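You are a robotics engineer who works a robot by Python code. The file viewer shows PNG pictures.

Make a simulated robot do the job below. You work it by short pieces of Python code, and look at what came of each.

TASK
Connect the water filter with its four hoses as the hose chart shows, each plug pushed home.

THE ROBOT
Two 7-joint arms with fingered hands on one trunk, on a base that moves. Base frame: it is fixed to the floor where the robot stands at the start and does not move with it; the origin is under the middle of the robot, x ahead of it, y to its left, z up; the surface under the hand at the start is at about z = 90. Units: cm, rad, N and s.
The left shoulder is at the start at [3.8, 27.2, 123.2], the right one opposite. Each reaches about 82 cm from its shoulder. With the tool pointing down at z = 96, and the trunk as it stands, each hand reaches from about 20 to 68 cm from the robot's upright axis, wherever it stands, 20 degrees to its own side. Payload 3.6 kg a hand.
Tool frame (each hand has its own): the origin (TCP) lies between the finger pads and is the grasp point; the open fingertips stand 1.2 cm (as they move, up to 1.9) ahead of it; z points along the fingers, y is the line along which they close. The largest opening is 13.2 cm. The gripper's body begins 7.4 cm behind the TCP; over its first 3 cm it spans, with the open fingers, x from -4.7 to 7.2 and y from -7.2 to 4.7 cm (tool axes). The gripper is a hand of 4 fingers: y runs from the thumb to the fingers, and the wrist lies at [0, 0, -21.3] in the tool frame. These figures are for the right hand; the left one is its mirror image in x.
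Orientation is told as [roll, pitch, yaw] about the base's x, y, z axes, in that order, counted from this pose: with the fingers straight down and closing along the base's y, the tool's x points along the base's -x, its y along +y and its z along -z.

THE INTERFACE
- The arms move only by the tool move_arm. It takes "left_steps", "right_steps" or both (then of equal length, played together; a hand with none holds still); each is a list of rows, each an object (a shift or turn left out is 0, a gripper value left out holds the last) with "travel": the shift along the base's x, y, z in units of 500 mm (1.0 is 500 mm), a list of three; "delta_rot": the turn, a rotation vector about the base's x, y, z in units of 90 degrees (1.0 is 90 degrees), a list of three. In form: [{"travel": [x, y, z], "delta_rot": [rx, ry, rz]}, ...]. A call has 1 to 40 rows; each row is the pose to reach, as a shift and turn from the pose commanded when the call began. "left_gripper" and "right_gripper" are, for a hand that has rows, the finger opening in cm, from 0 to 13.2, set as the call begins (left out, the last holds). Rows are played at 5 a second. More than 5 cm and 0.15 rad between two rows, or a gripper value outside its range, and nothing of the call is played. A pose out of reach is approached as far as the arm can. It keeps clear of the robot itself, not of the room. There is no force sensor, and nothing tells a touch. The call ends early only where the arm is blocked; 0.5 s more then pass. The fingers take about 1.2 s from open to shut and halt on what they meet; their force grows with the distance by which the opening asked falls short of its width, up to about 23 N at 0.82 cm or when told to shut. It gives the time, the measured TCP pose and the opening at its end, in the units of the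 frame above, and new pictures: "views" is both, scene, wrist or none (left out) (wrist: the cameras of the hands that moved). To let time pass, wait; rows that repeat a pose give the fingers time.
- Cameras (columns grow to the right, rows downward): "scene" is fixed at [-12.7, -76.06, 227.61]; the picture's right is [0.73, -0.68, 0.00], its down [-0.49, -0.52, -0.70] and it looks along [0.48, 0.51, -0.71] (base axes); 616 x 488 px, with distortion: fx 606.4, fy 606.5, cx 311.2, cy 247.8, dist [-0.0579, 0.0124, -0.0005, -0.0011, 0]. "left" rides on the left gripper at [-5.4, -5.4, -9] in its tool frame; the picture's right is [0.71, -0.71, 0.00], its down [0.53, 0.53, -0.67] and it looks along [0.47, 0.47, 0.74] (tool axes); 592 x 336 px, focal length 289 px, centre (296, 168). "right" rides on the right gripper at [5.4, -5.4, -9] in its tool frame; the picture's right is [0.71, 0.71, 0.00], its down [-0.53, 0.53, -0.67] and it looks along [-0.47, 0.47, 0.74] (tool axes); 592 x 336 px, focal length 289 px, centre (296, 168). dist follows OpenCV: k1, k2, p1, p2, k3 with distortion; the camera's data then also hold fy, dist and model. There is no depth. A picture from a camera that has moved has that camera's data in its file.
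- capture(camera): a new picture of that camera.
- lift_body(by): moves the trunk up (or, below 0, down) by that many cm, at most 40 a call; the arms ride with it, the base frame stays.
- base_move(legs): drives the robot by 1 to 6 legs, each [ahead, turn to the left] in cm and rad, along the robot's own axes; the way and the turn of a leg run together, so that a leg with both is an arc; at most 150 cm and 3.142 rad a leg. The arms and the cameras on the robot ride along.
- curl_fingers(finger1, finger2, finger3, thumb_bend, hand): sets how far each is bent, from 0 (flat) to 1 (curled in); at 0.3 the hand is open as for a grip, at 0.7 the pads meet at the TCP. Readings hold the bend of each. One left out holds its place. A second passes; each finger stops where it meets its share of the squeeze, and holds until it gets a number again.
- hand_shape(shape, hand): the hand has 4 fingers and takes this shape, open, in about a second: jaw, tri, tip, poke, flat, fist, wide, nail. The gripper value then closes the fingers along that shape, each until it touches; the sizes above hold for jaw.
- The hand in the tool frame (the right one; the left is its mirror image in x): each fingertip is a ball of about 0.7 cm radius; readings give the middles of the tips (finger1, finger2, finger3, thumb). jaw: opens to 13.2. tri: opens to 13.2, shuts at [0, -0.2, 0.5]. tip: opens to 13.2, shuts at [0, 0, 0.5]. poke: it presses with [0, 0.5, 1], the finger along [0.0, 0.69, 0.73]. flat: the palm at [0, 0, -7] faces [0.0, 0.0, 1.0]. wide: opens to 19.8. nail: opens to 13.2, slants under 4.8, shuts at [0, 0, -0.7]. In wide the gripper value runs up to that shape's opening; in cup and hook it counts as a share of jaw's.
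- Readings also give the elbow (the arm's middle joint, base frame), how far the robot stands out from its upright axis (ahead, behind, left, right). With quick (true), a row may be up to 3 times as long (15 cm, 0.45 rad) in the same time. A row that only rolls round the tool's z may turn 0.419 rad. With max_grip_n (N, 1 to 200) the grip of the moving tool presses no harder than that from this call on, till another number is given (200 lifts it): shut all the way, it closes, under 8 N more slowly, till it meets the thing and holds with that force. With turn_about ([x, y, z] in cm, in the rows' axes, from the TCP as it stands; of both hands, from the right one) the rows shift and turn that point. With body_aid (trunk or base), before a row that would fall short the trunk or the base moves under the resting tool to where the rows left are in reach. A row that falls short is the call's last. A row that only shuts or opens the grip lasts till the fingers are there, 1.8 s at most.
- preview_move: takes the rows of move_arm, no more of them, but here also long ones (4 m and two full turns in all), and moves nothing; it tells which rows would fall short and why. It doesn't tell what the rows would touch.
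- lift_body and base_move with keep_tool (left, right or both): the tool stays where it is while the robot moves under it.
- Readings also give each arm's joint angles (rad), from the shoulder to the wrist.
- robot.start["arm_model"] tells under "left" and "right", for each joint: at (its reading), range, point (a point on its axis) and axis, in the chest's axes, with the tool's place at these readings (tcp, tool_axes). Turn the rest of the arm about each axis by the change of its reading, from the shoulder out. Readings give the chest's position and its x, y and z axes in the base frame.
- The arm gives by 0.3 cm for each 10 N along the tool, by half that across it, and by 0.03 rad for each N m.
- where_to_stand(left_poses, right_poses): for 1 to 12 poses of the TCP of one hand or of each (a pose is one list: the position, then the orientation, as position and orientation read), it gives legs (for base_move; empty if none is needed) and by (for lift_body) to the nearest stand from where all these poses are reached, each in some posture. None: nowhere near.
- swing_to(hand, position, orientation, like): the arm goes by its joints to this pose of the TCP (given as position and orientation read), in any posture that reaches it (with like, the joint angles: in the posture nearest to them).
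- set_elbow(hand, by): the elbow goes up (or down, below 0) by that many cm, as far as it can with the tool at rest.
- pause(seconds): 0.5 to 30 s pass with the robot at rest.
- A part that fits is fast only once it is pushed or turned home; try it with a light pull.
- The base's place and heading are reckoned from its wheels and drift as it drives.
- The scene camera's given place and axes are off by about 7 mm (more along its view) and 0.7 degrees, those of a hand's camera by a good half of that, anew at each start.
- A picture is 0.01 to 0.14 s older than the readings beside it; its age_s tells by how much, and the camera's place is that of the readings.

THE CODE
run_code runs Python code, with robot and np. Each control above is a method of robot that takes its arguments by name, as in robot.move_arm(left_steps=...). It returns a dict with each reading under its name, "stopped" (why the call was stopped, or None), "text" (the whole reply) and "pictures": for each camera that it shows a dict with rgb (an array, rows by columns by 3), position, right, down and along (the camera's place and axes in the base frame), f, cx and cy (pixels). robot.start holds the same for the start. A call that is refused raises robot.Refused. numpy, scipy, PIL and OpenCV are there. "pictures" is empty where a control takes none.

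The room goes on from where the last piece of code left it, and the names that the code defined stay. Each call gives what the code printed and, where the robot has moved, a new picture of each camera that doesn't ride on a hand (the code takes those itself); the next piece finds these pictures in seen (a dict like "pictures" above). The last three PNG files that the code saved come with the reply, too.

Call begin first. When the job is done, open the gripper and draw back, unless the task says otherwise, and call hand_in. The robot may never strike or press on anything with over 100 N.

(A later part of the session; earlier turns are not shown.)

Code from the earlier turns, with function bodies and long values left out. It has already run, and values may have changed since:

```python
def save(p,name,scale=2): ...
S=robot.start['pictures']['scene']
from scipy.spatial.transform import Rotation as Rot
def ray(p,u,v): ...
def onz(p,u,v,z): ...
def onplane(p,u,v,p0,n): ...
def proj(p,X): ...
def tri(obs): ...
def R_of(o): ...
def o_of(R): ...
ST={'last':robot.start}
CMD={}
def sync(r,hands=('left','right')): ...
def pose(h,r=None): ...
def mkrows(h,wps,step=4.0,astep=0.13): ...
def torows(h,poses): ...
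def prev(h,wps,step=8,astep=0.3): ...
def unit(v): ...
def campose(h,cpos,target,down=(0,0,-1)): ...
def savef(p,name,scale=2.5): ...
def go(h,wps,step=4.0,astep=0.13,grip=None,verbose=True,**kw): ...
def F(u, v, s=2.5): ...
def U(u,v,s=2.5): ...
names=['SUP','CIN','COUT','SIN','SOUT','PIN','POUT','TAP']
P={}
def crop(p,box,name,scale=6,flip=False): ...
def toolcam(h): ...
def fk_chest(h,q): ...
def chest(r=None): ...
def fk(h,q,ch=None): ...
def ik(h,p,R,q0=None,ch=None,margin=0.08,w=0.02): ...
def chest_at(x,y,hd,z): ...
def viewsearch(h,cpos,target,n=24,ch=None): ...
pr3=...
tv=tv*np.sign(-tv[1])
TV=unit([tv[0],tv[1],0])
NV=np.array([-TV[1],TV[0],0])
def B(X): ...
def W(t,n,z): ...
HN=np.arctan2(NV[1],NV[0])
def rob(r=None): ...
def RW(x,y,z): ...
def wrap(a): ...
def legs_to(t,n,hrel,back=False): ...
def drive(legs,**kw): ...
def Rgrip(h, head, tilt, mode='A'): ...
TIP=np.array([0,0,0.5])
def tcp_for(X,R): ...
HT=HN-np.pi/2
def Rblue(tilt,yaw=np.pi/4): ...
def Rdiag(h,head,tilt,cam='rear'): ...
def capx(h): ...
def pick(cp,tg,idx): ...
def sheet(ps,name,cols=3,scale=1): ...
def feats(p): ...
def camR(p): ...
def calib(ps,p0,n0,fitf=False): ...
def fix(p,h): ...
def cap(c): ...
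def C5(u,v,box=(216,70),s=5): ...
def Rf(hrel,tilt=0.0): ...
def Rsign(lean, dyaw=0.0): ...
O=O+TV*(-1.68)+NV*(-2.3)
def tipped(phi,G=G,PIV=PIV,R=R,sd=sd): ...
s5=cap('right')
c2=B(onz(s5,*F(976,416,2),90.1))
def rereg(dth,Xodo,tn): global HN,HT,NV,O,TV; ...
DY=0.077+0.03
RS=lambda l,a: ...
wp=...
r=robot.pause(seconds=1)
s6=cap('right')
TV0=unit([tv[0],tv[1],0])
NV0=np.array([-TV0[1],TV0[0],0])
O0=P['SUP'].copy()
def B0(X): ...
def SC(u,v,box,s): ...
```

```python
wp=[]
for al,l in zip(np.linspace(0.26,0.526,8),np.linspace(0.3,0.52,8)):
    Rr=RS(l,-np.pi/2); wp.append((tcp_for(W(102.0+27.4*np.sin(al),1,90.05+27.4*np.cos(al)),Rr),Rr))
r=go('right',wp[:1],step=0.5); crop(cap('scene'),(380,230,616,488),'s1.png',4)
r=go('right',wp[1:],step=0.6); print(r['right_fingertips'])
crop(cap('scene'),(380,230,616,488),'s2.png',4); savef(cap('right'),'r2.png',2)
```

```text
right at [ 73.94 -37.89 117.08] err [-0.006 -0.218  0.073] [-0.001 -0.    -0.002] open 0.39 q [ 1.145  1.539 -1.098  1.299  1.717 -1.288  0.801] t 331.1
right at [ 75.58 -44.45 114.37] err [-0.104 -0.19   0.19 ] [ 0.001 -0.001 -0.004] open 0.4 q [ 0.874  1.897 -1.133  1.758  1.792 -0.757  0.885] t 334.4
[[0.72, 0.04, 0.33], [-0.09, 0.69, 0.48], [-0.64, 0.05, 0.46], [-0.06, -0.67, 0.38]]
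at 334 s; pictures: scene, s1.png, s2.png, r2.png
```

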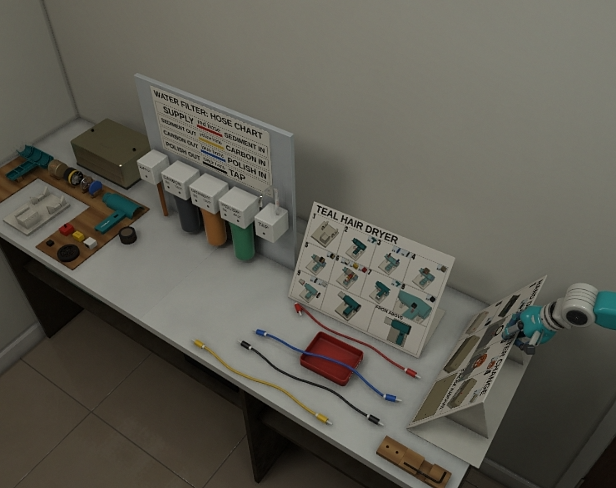

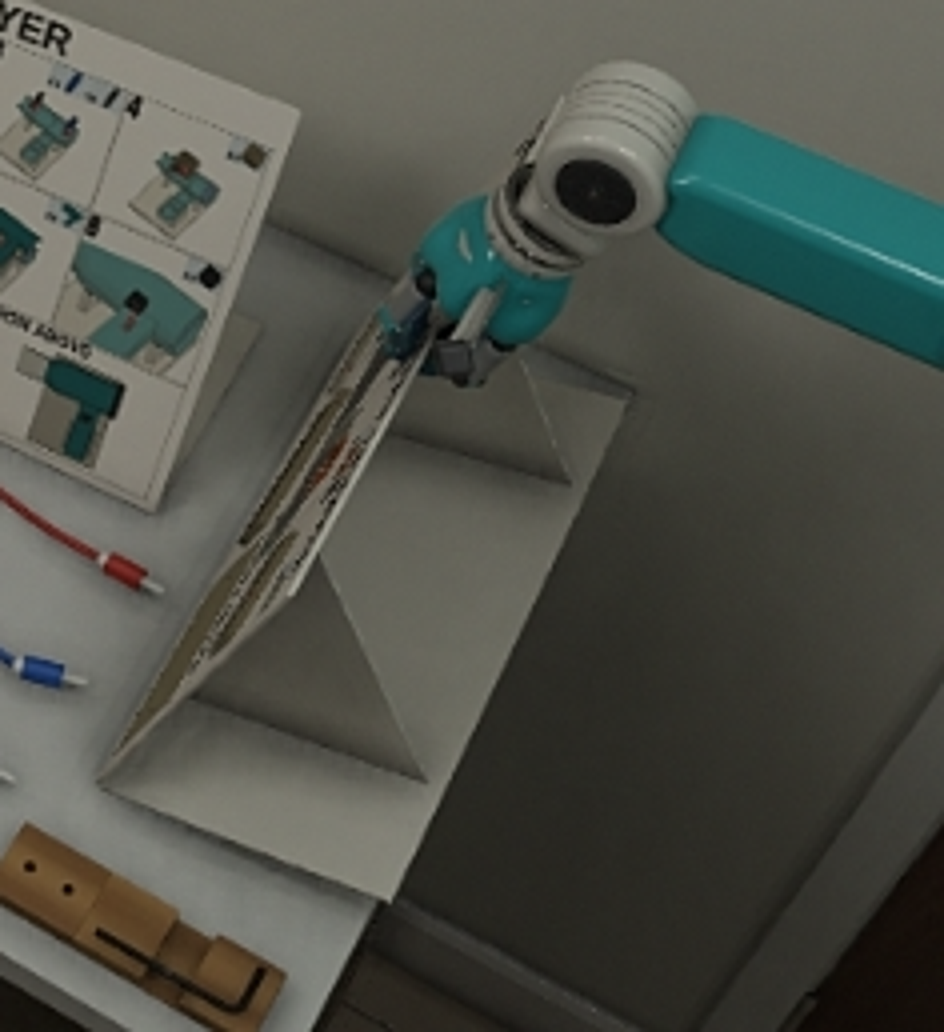

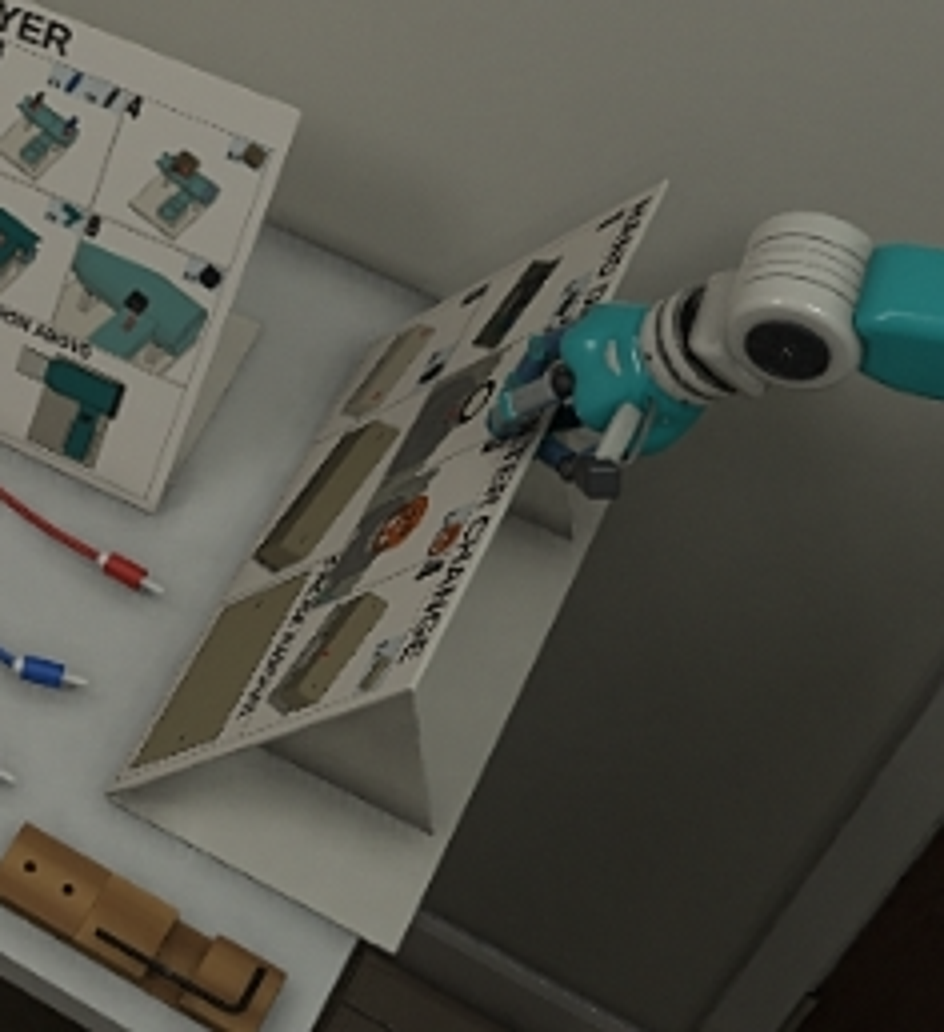

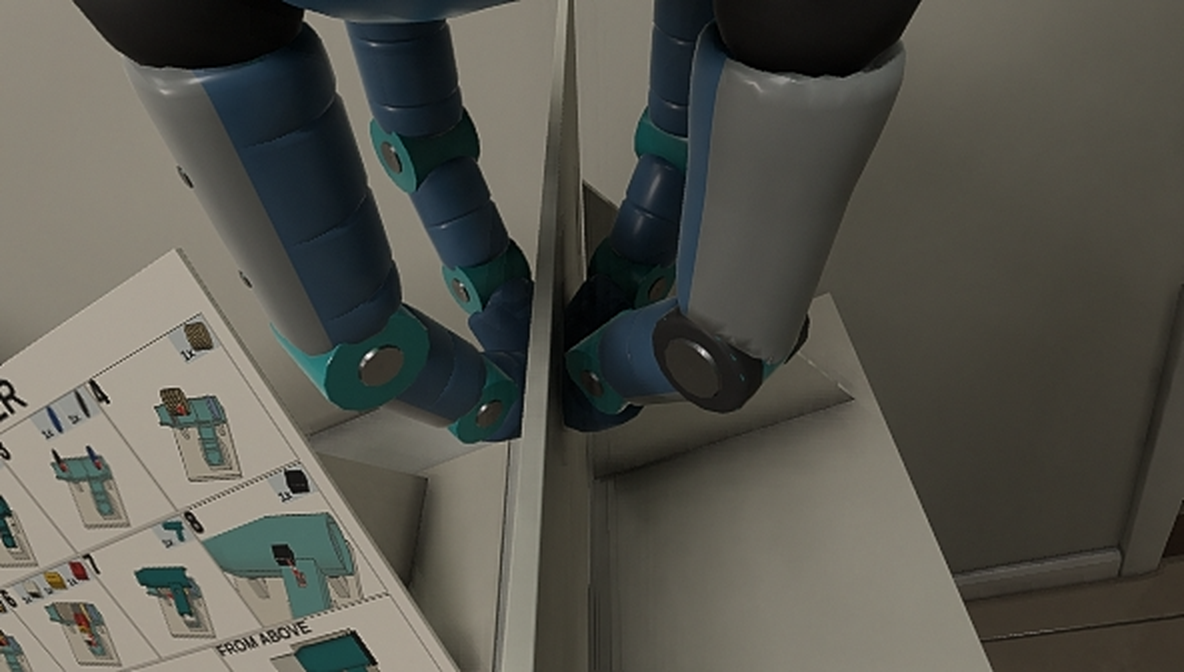

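```python
r=go('right',[(None,None)],grip=3); r=robot.pause(seconds=1); crop(cap('scene'),(380,230,616,488),'s1.png',3)
r=go('right',[(None,None)],grip=6)
Rr=CMD['right'][1]
r=go('right',[(CMD['right'][0]-Rr[:,2]*7,None)],step=1.5)
PARK_PIC=cap('right'); savef(PARK_PIC,'r.png',2); PARK_POSE=CMD['right']
r=go('right',[(W(122,-8,128),RS(0.1,-np.pi/2))],step=3)
crop(cap('scene'),(380,230,616,488),'s2.png',3)
```

```text
right at [ 75.63 -44.42 114.34] err [-0.054 -0.16   0.16 ] [-0.    -0.003 -0.004] open 3.01 q [ 0.874  1.895 -1.131  1.754  1.792 -0.759  0.885] t 335.9
right at [ 75.73 -44.45 114.37] err [ 0.046 -0.19   0.19 ] [-0.    -0.003 -0.006] open 5.84 q [ 0.874  1.895 -1.131  1.754  1.792 -0.759  0.885] t 337.8
right at [ 76.45 -47.64 120.3 ] err [-0.123 -0.017  0.045] [-0.002 -0.002 -0.005] open 5.87 q [ 0.915  2.061 -1.082  1.833  1.925 -0.85   0.819] t 339.3
right at [ 68.4  -52.66 128.03] err [-0.111 -0.307  0.03 ] [ 0.005 -0.005 -0.001] open 5.88 q [ 1.159  1.777 -0.799  1.785  1.862 -1.733  1.155] t 340.8
at 341 s; pictures: scene, s1.png, r.png, s2.png
```

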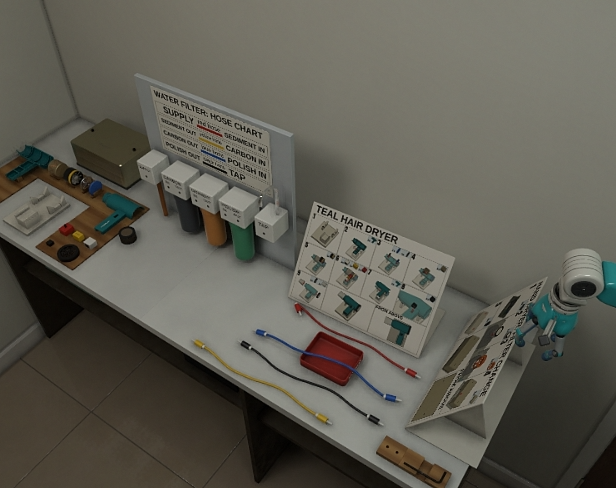

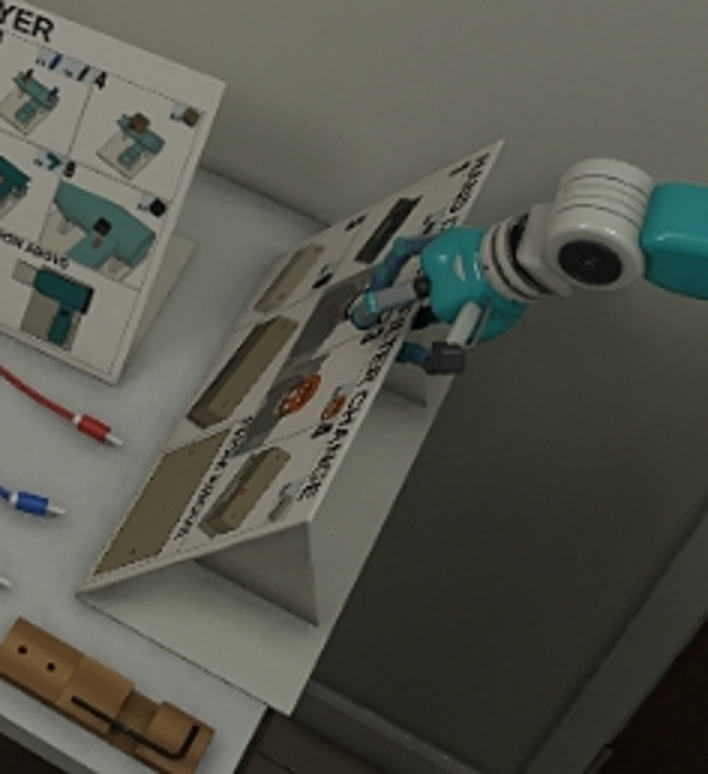

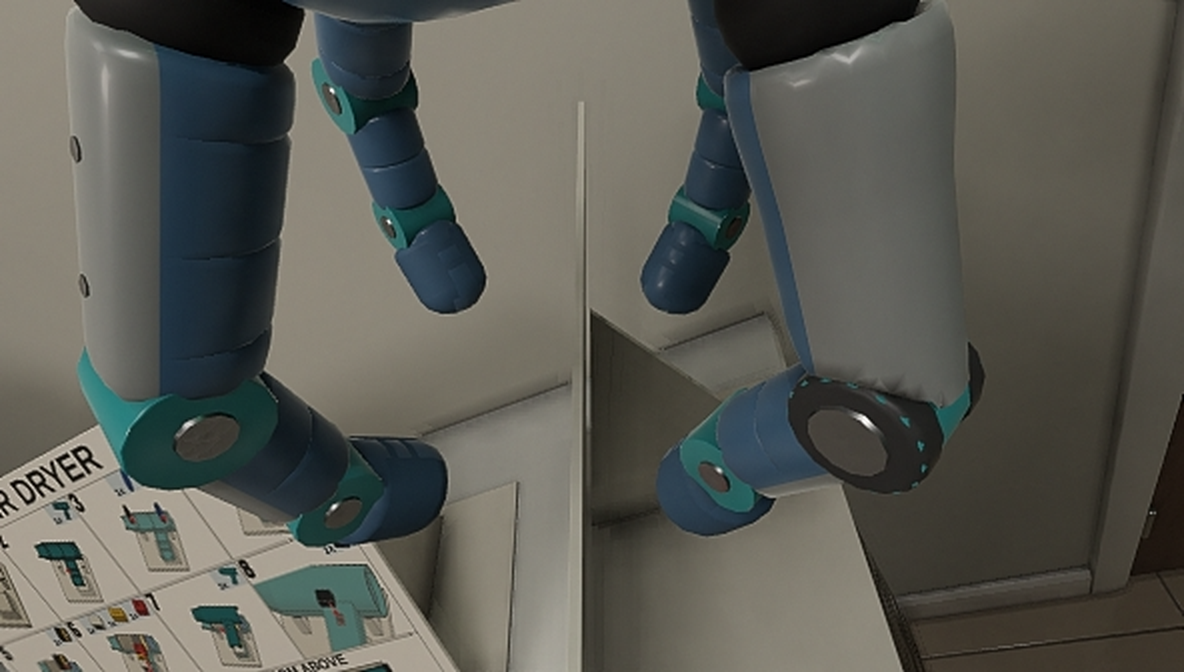

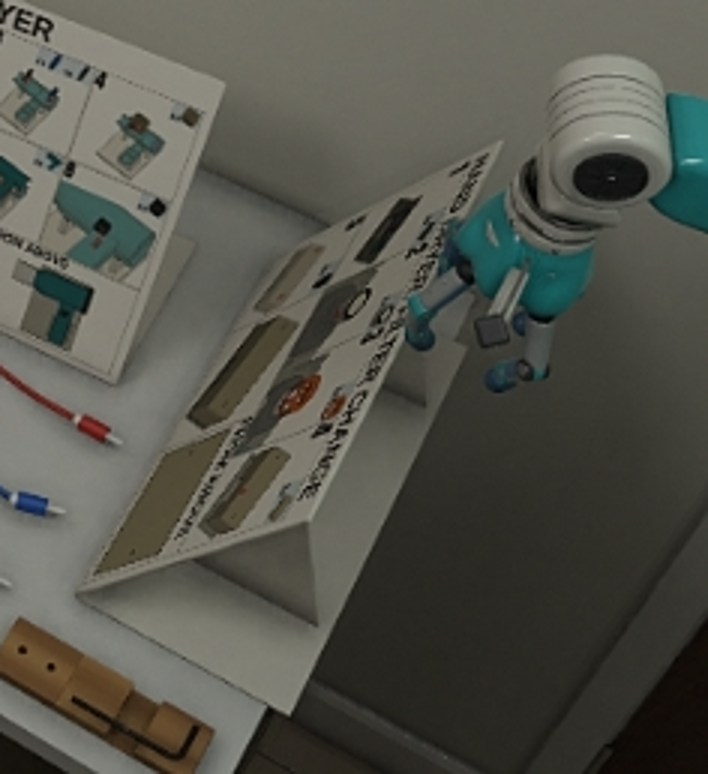

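```python
Rc=Rdiag('right',rob()[2],0.0,'rear')
r=go('right',[(RW(38,-35,131),None),(RW(38,-20,131),Rc)],grip=13)
print(B([*rob()[:2],0]),wrap(rob()[2]-HN),r['stands out'])
hr=wrap(rob()[2]-HN)
r=drive([[0,float(np.pi/2+0.01-hr)],[80,0]])
```

```text
right at [ 39.96 -59.78 131.1 ] err [-0.052  0.022  0.1  ] [-0.004  0.     0.004] open 12.98 q [ 1.738  1.101 -1.079  1.904  2.023 -1.812  0.476] t 344.4
[159.611 -58.054   0.   ] 1.5550010221844017 [44.0, 26.1, 63.6, 52.1]
stopped None robot B [ 79.196 -59.164] hrel 1.586 t 349.4 [44.1, 25.0, 63.6, 52.1]
at 349 s; pictures: scene
```

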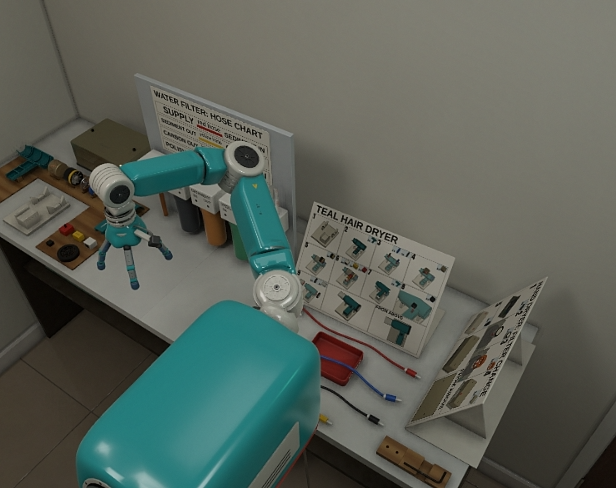

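```python
t_=B([*rob()[:2],0]); print(t_)
if r['stopped'] is None:
    r=drive([[float(t_[0]-13),0]])
    r=drive([[0,float(-wrap(rob()[2]-HN))]])
    a=cap('right'); savef(a,'r.png',2.5)
```

```text
[ 79.196 -59.164   0.   ]
stopped None robot B [ 13.677 -60.656] hrel 1.59 t 353.6 [44.0, 26.0, 63.6, 52.1]
stopped None robot B [  7.33  -60.408] hrel -0.032 t 358.6 [44.0, 26.1, 63.6, 52.3]
at 359 s; pictures: scene, r.png
```

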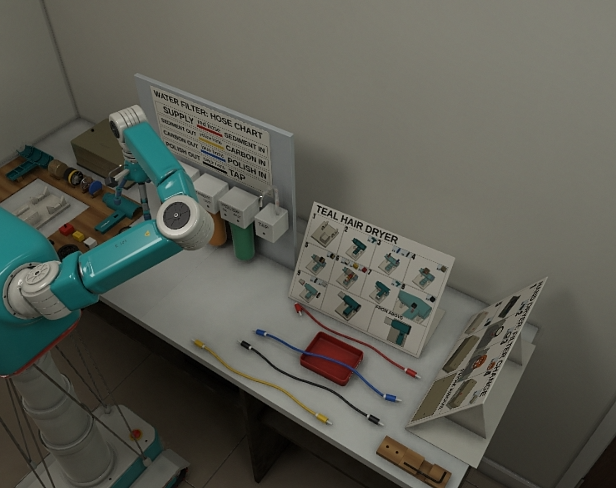

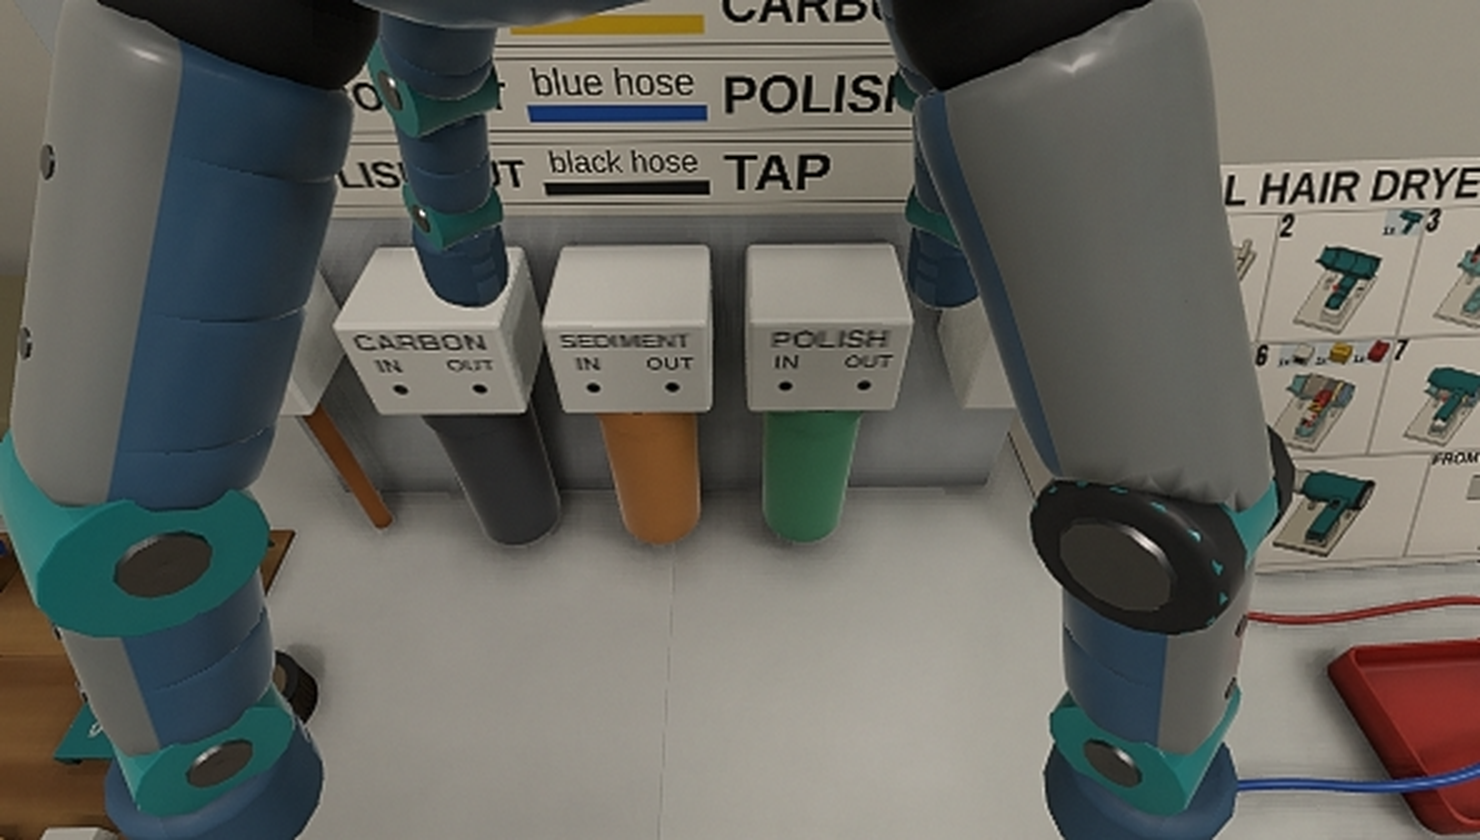

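```python
from scipy import ndimage as ndi
PT=dict(zip(names,[0,9.3,13.87,20.5,25.1,31.68,36.28,45.5]))
def blob(p,u,v,rad=5):
    g=np.asarray(p['rgb']).astype(float).mean(2); u0,v0=int(round(u)),int(round(v)); R_=int(rad*2+3)
    if u0-R_<0 or v0-R_<0 or u0+R_>=592 or v0+R_>=336: return None
    w=g[v0-R_:v0+R_+1,u0-R_:u0+R_+1]; bg=np.percentile(w,70); lo=w.min()
    lab,n=ndi.label(w<lo+0.5*(bg-lo)); best=None
    for i in range(1,n+1):
        m=lab==i; cy,cx=ndi.center_of_mass(m); d=np.hypot(cx-R_-(u-u0),cy-R_-(v-v0))
        if m[0].any() or m[-1].any() or m[:,0].any() or m[:,-1].any(): continue
        if d<rad and w[m].min()<lo+0.25*(bg-lo) and (best is None or d<best[0]): best=(d,m)
    if best is None: return None
    m=ndi.binary_dilation(best[1],iterations=1); ring=ndi.binary_dilation(m,iterations=2)&~m; b2=np.median(w[ring]); wt=np.clip((b2-w)/(b2-lo),0,1)*m
    cy,cx=ndi.center_of_mass(wt); return (cx+u0-R_,cy+v0-R_,wt.sum())
obs=dict(CIN=(401,389),COUT=(480,389),SIN=(593,387),SOUT=(672,387),PIN=(785,385),POUT=(864,385))
def fitframe(pts):
    global TV,NV,O,HN,HT
    T=np.array([PT[n] for n in pts]); X=np.array([pts[n][:2] for n in pts])
    d=unit(np.polyfit(T,X,1)[0]); TV=np.array([d[0],d[1],0]); NV=np.array([-d[1],d[0],0]); O=np.r_[(X-T[:,None]*d).mean(0),0]
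    HN=np.arctan2(NV[1],NV[0]); HT=HN-np.pi/2
    print('HN',round(HN,4),'O',O,'robot',B([*rob()[:2],0])[:2],round(wrap(rob()[2]-HN),3)); print({n:B(pts[n]).round(2).tolist() for n in pts})
pts={}
for n,(u,v) in obs.items():
    bl=blob(a,*F(u,v),3); pts[n]=onz(a,bl[0],bl[1],109.95)
fitframe(pts)
nrob=B([*rob()[:2],0])[1]
r=drive([[float(-55.5-nrob),0]])
```

```text
HN 0.2358 O [44.613 66.435  0.   ] robot [  7.603 -59.455] -0.01
{'CIN': [9.34, 0.0, 109.95], 'COUT': [13.93, -0.0, 109.95], 'SIN': [20.51, 0.0, 109.95], 'SOUT': [25.09, -0.0, 109.95], 'PIN': [31.65, 0.0, 109.95], 'POUT': [36.21, -0.0, 109.95]}
stopped None robot B [  8.072 -55.577] hrel -0.013 t 360.1 [43.7, 25.0, 63.6, 52.3]
at 360 s; pictures: scene
```

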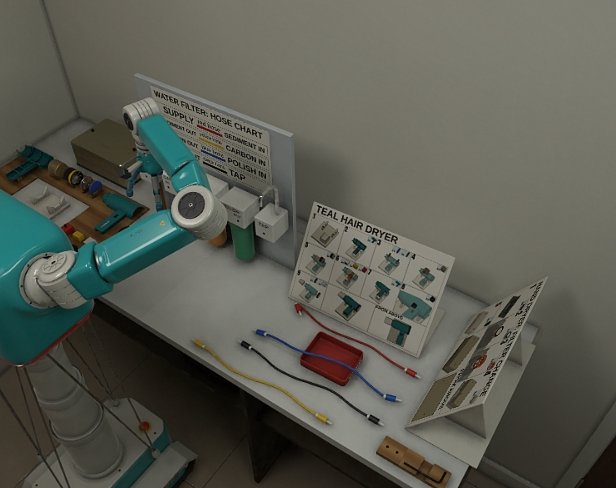

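```python
PV=[]
for t_,n_,z_,tl in [(44,-13,121,0.2),(41,-9,111,0.2),(32,-9,108,0.3),(26,-11,117,0.15),(18,-9,108,0.3),(11,-9,112,0.2),(3,-9,108,0.3),(3,-13,118,0.2)]:
    R=Rdiag('right',HN,tl)
    r=go('right',[(tcp_for(W(t_,n_,z_),R),R)],grip=11,verbose=False); r=robot.pause(seconds=0.5); ST['last']=r
    PV.append(cap('right'))
print(r['right_joint angles'])
def portobs(views,rad=6):
    ob={n:[] for n in names}
    for p in views:
        for n in names:
            X=W(PT[n],0,PZ); 
            if (X-p['position'])@p['along']<3: continue
            u,v=proj(p,X); dist=np.linalg.norm(X-p['position']); bl=blob(p,u,v,rad)
            cosv=abs(unit(X-p['position'])@NV); ex=np.pi*(0.37*289/((X-p['position'])@p['along']))**2*cosv/ (unit(X-p['position'])@p['along'])
            if bl is not None and 0.55<bl[2]/ex<1.6: ob[n].append((p,bl[0],bl[1],bl[2]/ex))
    return ob
PZ=109.95
ob=portobs(PV); pts={}
for n in names:
    if len(ob[n])>=2:
        X,e=tri([o[:3] for o in ob[n]]); pts[n]=X; print(n,len(ob[n]),B(X),e.round(2),[round(o[3],2) for o in ob[n]])
sheet([dict(rgb=np.asarray(p['rgb'])[::-1,::-1]) for p in PV],'sheet.png',2,1.2)
```

```text
[1.655, 0.271, -1.164, 1.478, 1.433, -1.669, 0.726]
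SUP 3 [ -0.038   0.211 109.743] [0.1  0.04 0.06] [np.float64(1.03), np.float64(1.05), np.float64(0.98)]
CIN 3 [  9.357   0.186 109.819] [0.06 0.04 0.1 ] [np.float64(1.01), np.float64(1.02), np.float64(0.9)]
COUT 4 [ 13.955   0.127 109.864] [0.07 0.08 0.04 0.11] [np.float64(1.02), np.float64(1.04), np.float64(1.06), np.float64(0.97)]
SIN 3 [ 20.569   0.173 109.822] [0.09 0.08 0.11] [np.float64(0.93), np.float64(1.04), np.float64(1.05)]
SOUT 2 [ 25.116   0.145 109.841] [0.06 0.06] [np.float64(0.97), np.float64(0.8)]
PIN 4 [ 31.715   0.245 109.833] [0.03 0.05 0.04 0.02] [np.float64(0.92), np.float64(1.0), np.float64(1.05), np.float64(0.92)]
POUT 4 [ 36.35    0.194 109.856] [0.03 0.05 0.05 0.04] [np.float64(0.99), np.float64(1.03), np.float64(1.01), np.float64(1.04)]
at 375 s; pictures: scene, sheet.png
```

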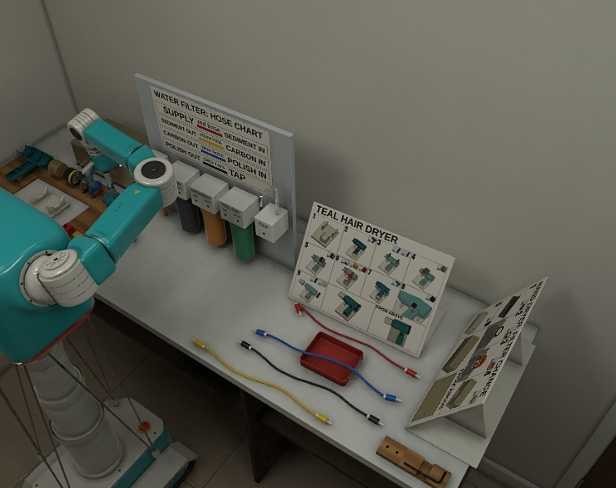

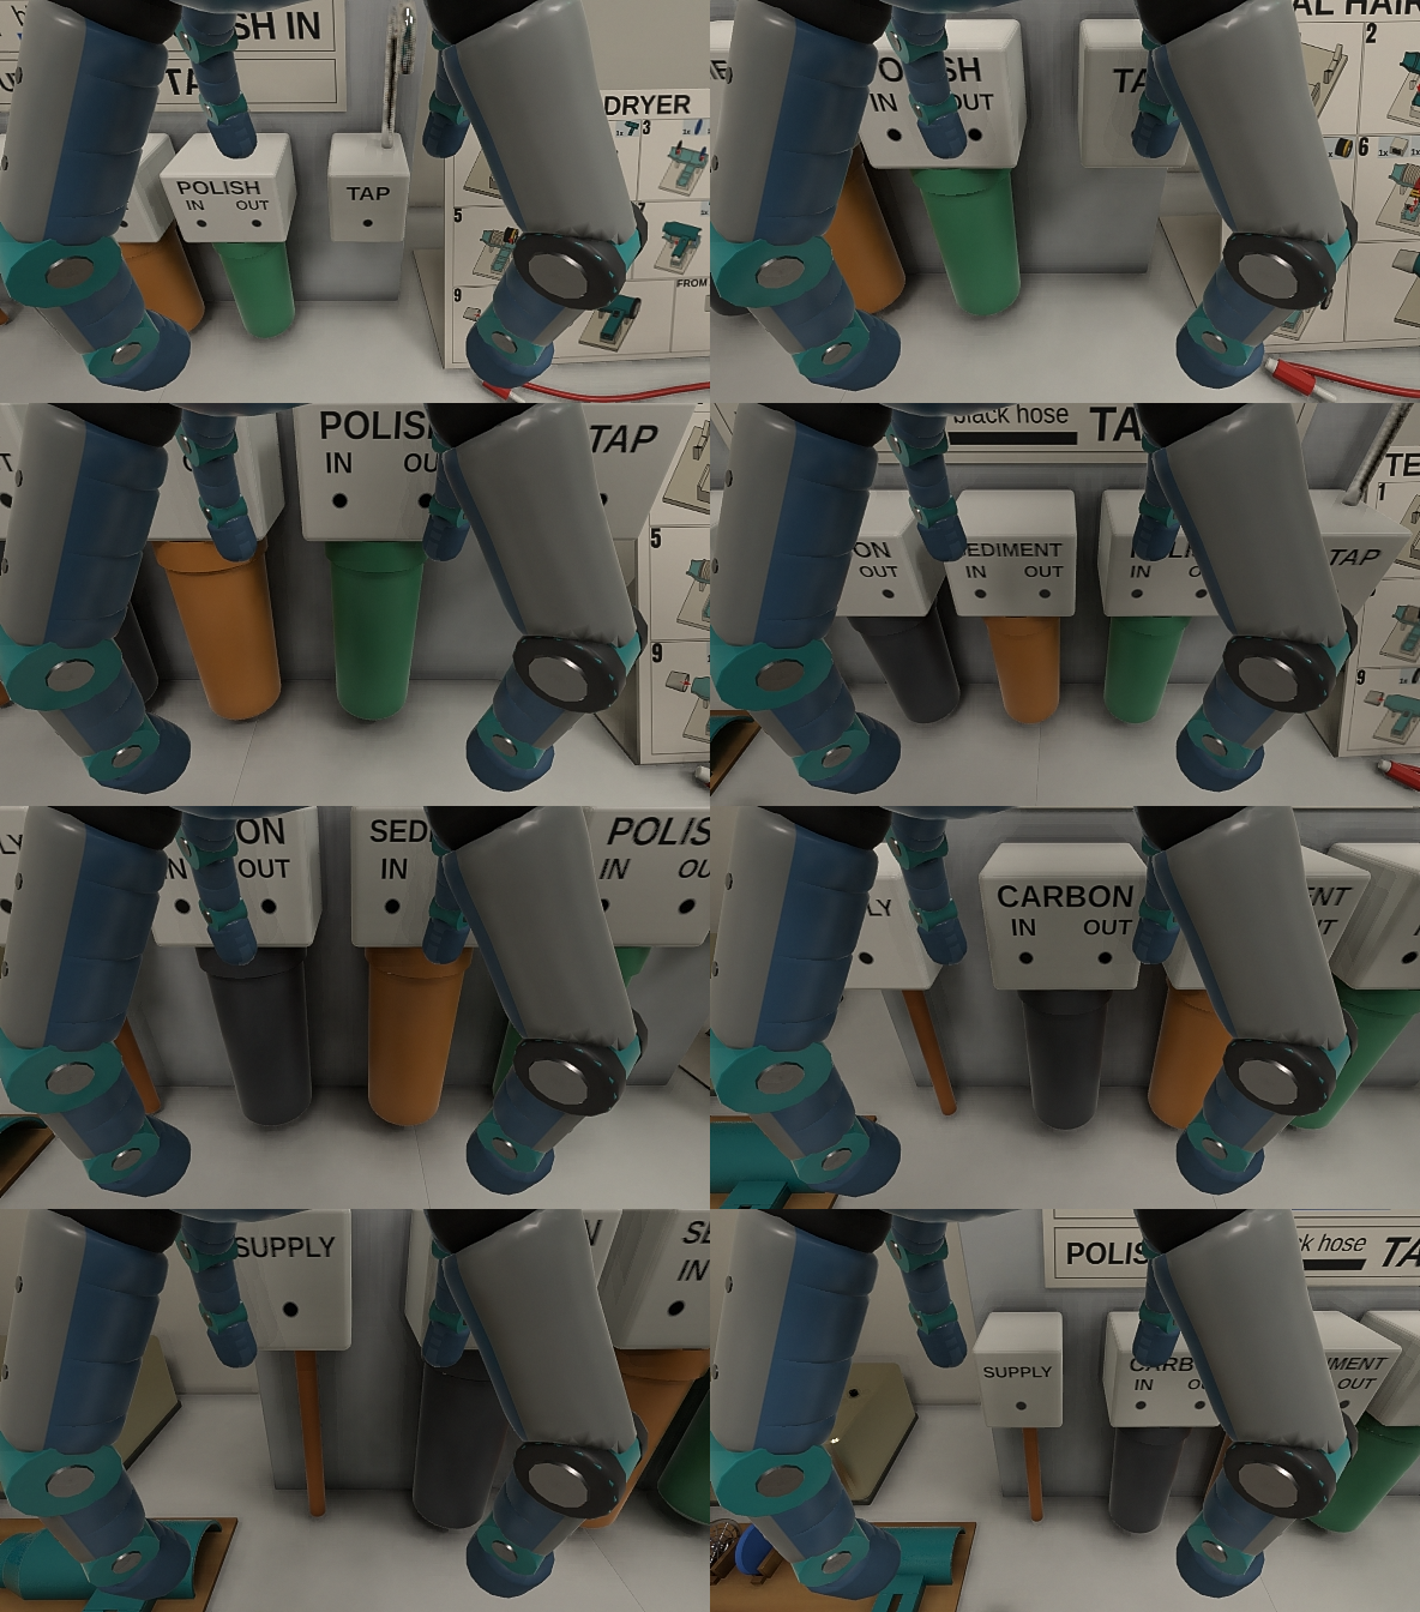

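```python
fitframe(pts); PZ=109.83
for n in pts: PT[n]=float(B(pts[n])[0])
PT['TAP']=PT['POUT']+9.25
R=Rdiag('right',HN,0.1)
r=go('right',[(tcp_for(W(20,-20,118),R),R),(tcp_for(W(52,-16,108),R),R),(tcp_for(W(56,-12,99),R),R)],grip=9)
a=cap('right'); savef(a,'r.png',2.5)
```

```text
HN 0.2363 O [44.792 66.435  0.   ] robot [  8.002 -55.765] -0.013
{'SUP': [-0.08, 0.04, 109.74], 'CIN': [9.31, 0.01, 109.82], 'COUT': [13.91, -0.05, 109.86], 'SIN': [20.53, -0.01, 109.82], 'SOUT': [25.07, -0.04, 109.84], 'PIN': [31.67, 0.06, 109.83], 'POUT': [36.31, 0.0, 109.86]}
right at [46.49  9.24 99.3 ] err [ 0.303  0.07  -0.198] [-0.001  0.002  0.002] open 8.85 q [ 0.787  1.384 -1.065  1.644  1.443 -1.164 -0.346] t 378.8
at 379 s; pictures: scene, r.png
```

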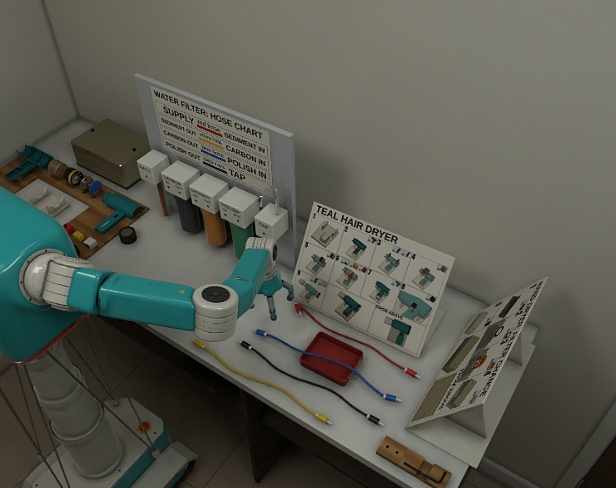

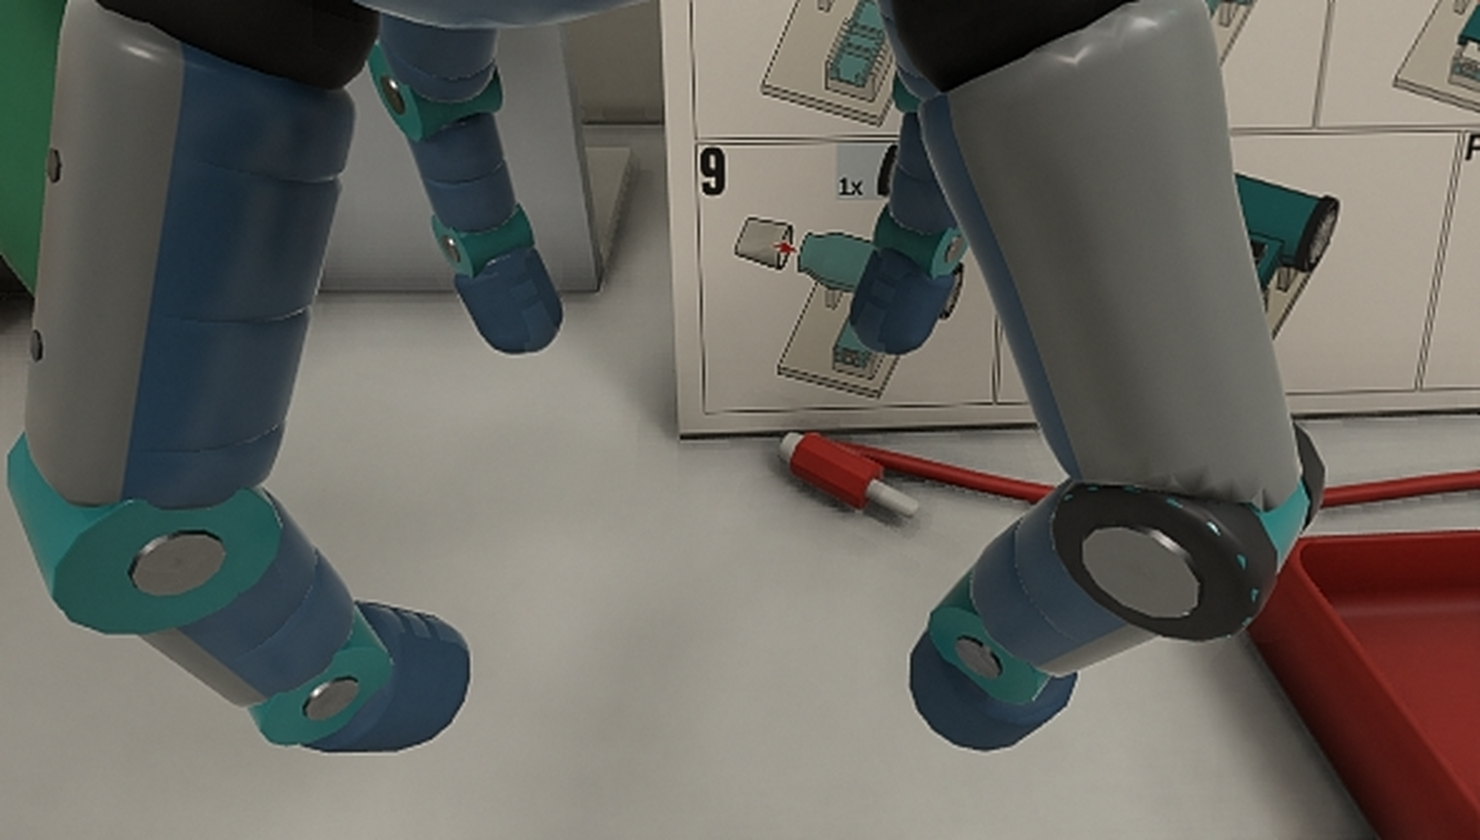

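```python
sw=B(onz(a,*F(787,444),90.8)); tp=B(onz(a,*F(915,510),90.8)); print('swivel',sw,'tip',tp,'hose',[B(onz(a,*F(u,v),90.4)) for u,v in [(900,464),(960,480),(1040,494),(1340,497)]],'sign',B(onz(a,*F(682,439),90.1)),B(onz(a,*F(1400,415),90.1)))
r=robot.hand_shape(shape='poke',hand='right'); r=robot.pause(seconds=1); ST['last']=r; print(r['right_fingertips'])
savef(cap('right'),'r.png',2)
```

```text
swivel [58.058 -3.106 90.8  ] tip [61.759 -5.941 90.8  ] hose [array([61.745, -3.626, 90.4  ]), array([63.545, -4.336, 90.4  ]), array([65.914, -4.929, 90.4  ]), array([75.211, -5.033, 90.4  ])] sign [54.506 -2.141 90.1  ] [80.073 -0.849 90.1  ]
[[1.87, -0.01, -2.67], [0.0, 1.9, -2.7], [-1.97, -0.01, -2.67], [0.06, -0.07, 0.45]]
at 381 s; pictures: scene, r.png
```

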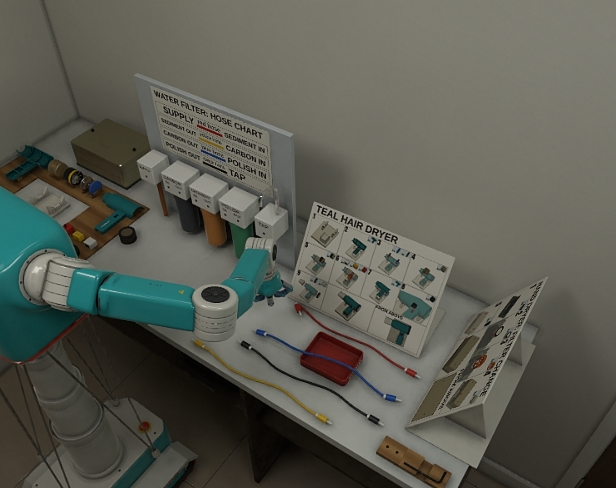

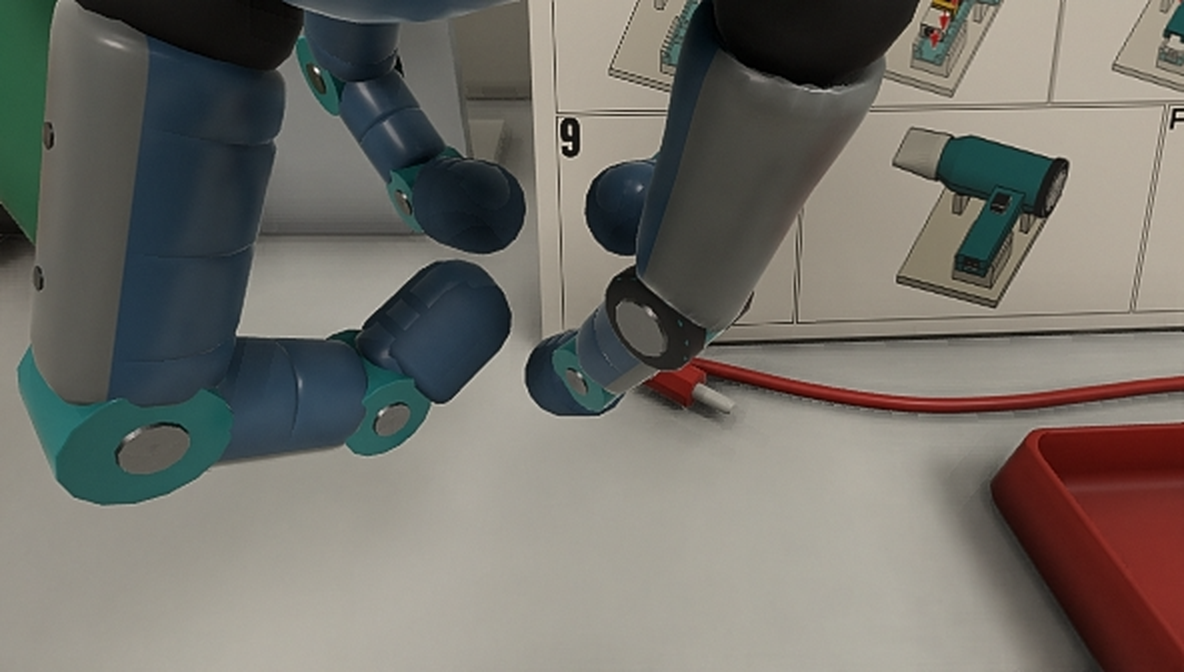

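```python
R=Rdiag('right',HN,0.3)
wp=[(tcp_for(W(61.95,-4.8,95),R),R),(tcp_for(W(61.95,-4.8,91.15),R),R)]
r=go('right',wp,step=1.2)
wp=[(tcp_for(W(58.06+rad*np.cos(an),-3.1+rad*np.sin(an),91.1),R),R) for an,rad in zip(np.radians(np.linspace(-33,-135,9)),np.linspace(3.8,4.0,9))]
r=go('right',wp,step=0.6)
r=go('right',[(tcp_for(W(56,-8,95),R),R),(tcp_for(W(54,-12,97),R),R)],step=2)
r=robot.hand_shape(shape='jaw',hand='right'); r=robot.pause(seconds=1); ST['last']=r
a=cap('right'); savef(a,'r.png',2.5)
```

```text
right at [54.83  5.12 91.38] err [ 0.346  0.072 -0.248] [-0.005  0.002  0.004] open 0.01 q [ 0.709  1.159 -1.038  1.173  1.408 -0.869 -0.646] t 384.4
right at [52.02 11.53 91.52] err [ 0.205  0.214 -0.058] [-0.004  0.004  0.004] open 0.01 q [ 0.723  1.173 -1.096  1.417  1.236 -0.888 -0.337] t 388.6
right at [45.96 11.3  97.42] err [ 0.337  0.208 -0.058] [-0.005  0.002  0.004] open 0.01 q [ 0.663  1.417 -1.044  1.813  1.201 -0.942 -0.136] t 390.3
at 392 s; pictures: scene, r.png
```

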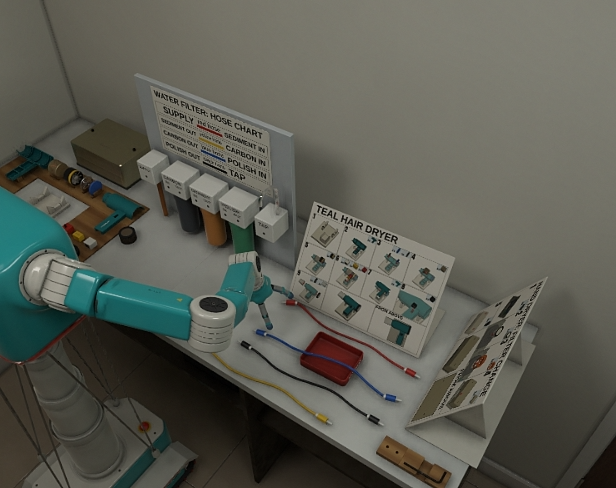

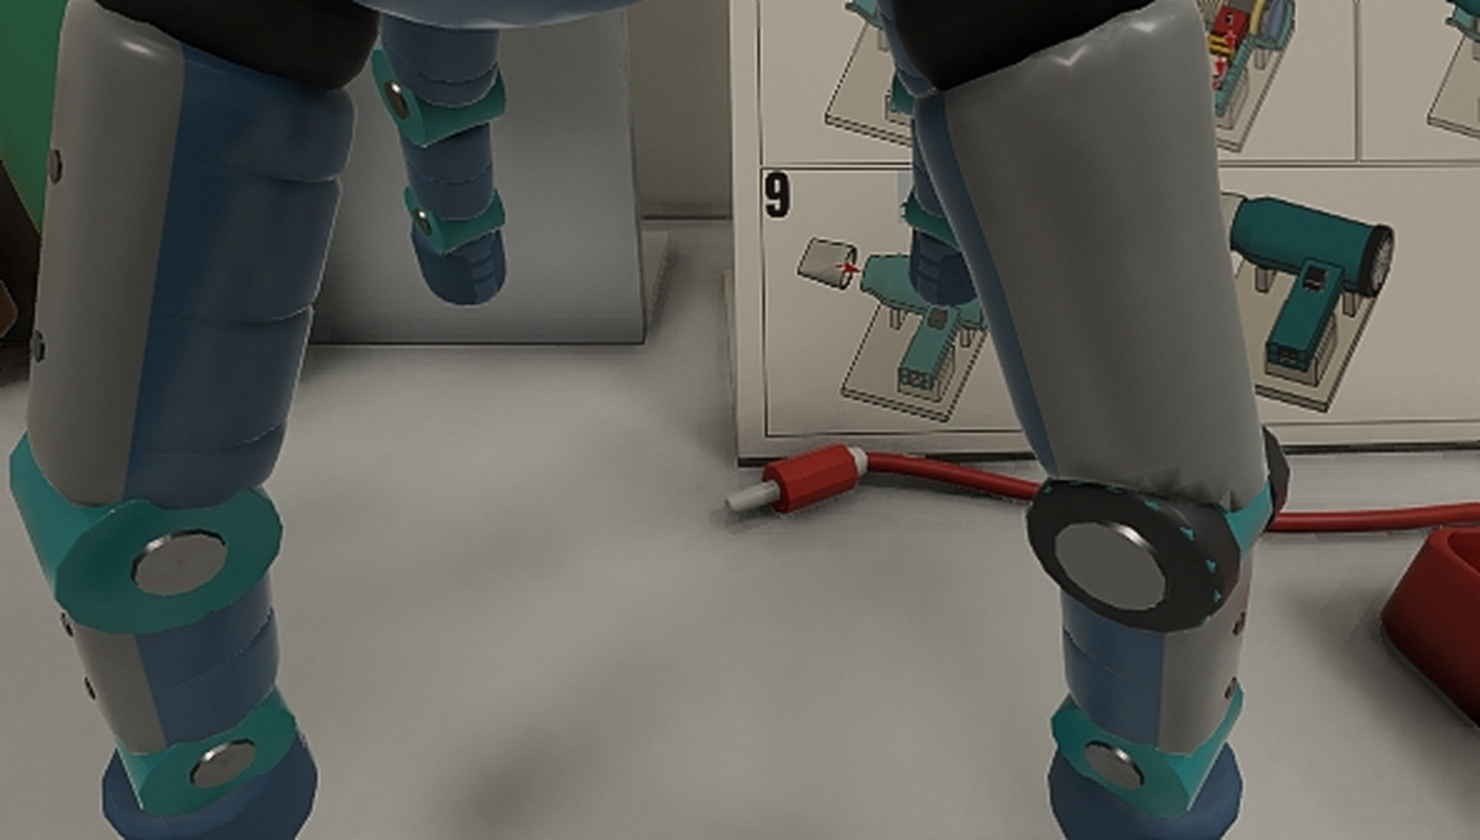

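```python
sw=B(onz(a,*F(864,460),90.8)); tp=B(onz(a,*F(726,502),90.8)); print(sw,tp); mid=sw+unit(tp-sw)*1.9; print(mid)
r=robot.hand_shape(shape='poke',hand='right'); r=robot.pause(seconds=1); ST['last']=r
R=Rdiag('right',HN,0.3)
r=go('right',[(tcp_for(W(mid[0],mid[1],95),R),R)],step=2)
err=pose('right')[0]-CMD['right'][0]; err[2]=0
r=go('right',[(tcp_for(W(mid[0],mid[1],92.2),R)-err,R)],step=0.8); print(B(pose('right')[0]+pose('right')[1]@TIP))
b=cap('right')
r=go('right',[(tcp_for(W(mid[0]-3,mid[1]-2.5,92.15),R)-err,R)],step=0.5)
c=cap('right'); savef(b,'r1.png',2); savef(c,'r2.png',2)
```

```text
[58.381 -2.917 90.8  ] [54.091 -5.1   90.8  ]
[56.687 -3.779 90.8  ]
right at [54.59 10.47 95.36] err [ 0.345  0.066 -0.118] [-0.004  0.004  0.004] open 0.0 q [ 0.778  1.185 -1.044  1.361  1.314 -0.969 -0.433] t 396.2
right at [54.17 10.42 92.73] err [0.27  0.083 0.052] [-0.004  0.001  0.004] open 0.0 q [ 0.744  1.15  -1.052  1.321  1.29  -0.922 -0.442] t 397.4
[56.655 -3.849 92.252]
right at [51.03 12.9  92.74] err [0.263 0.231 0.112] [-0.005  0.002  0.004] open 0.0 q [ 0.728  1.201 -1.096  1.511  1.199 -0.918 -0.253] t 399.6
at 400 s; pictures: scene, r1.png, r2.png
```

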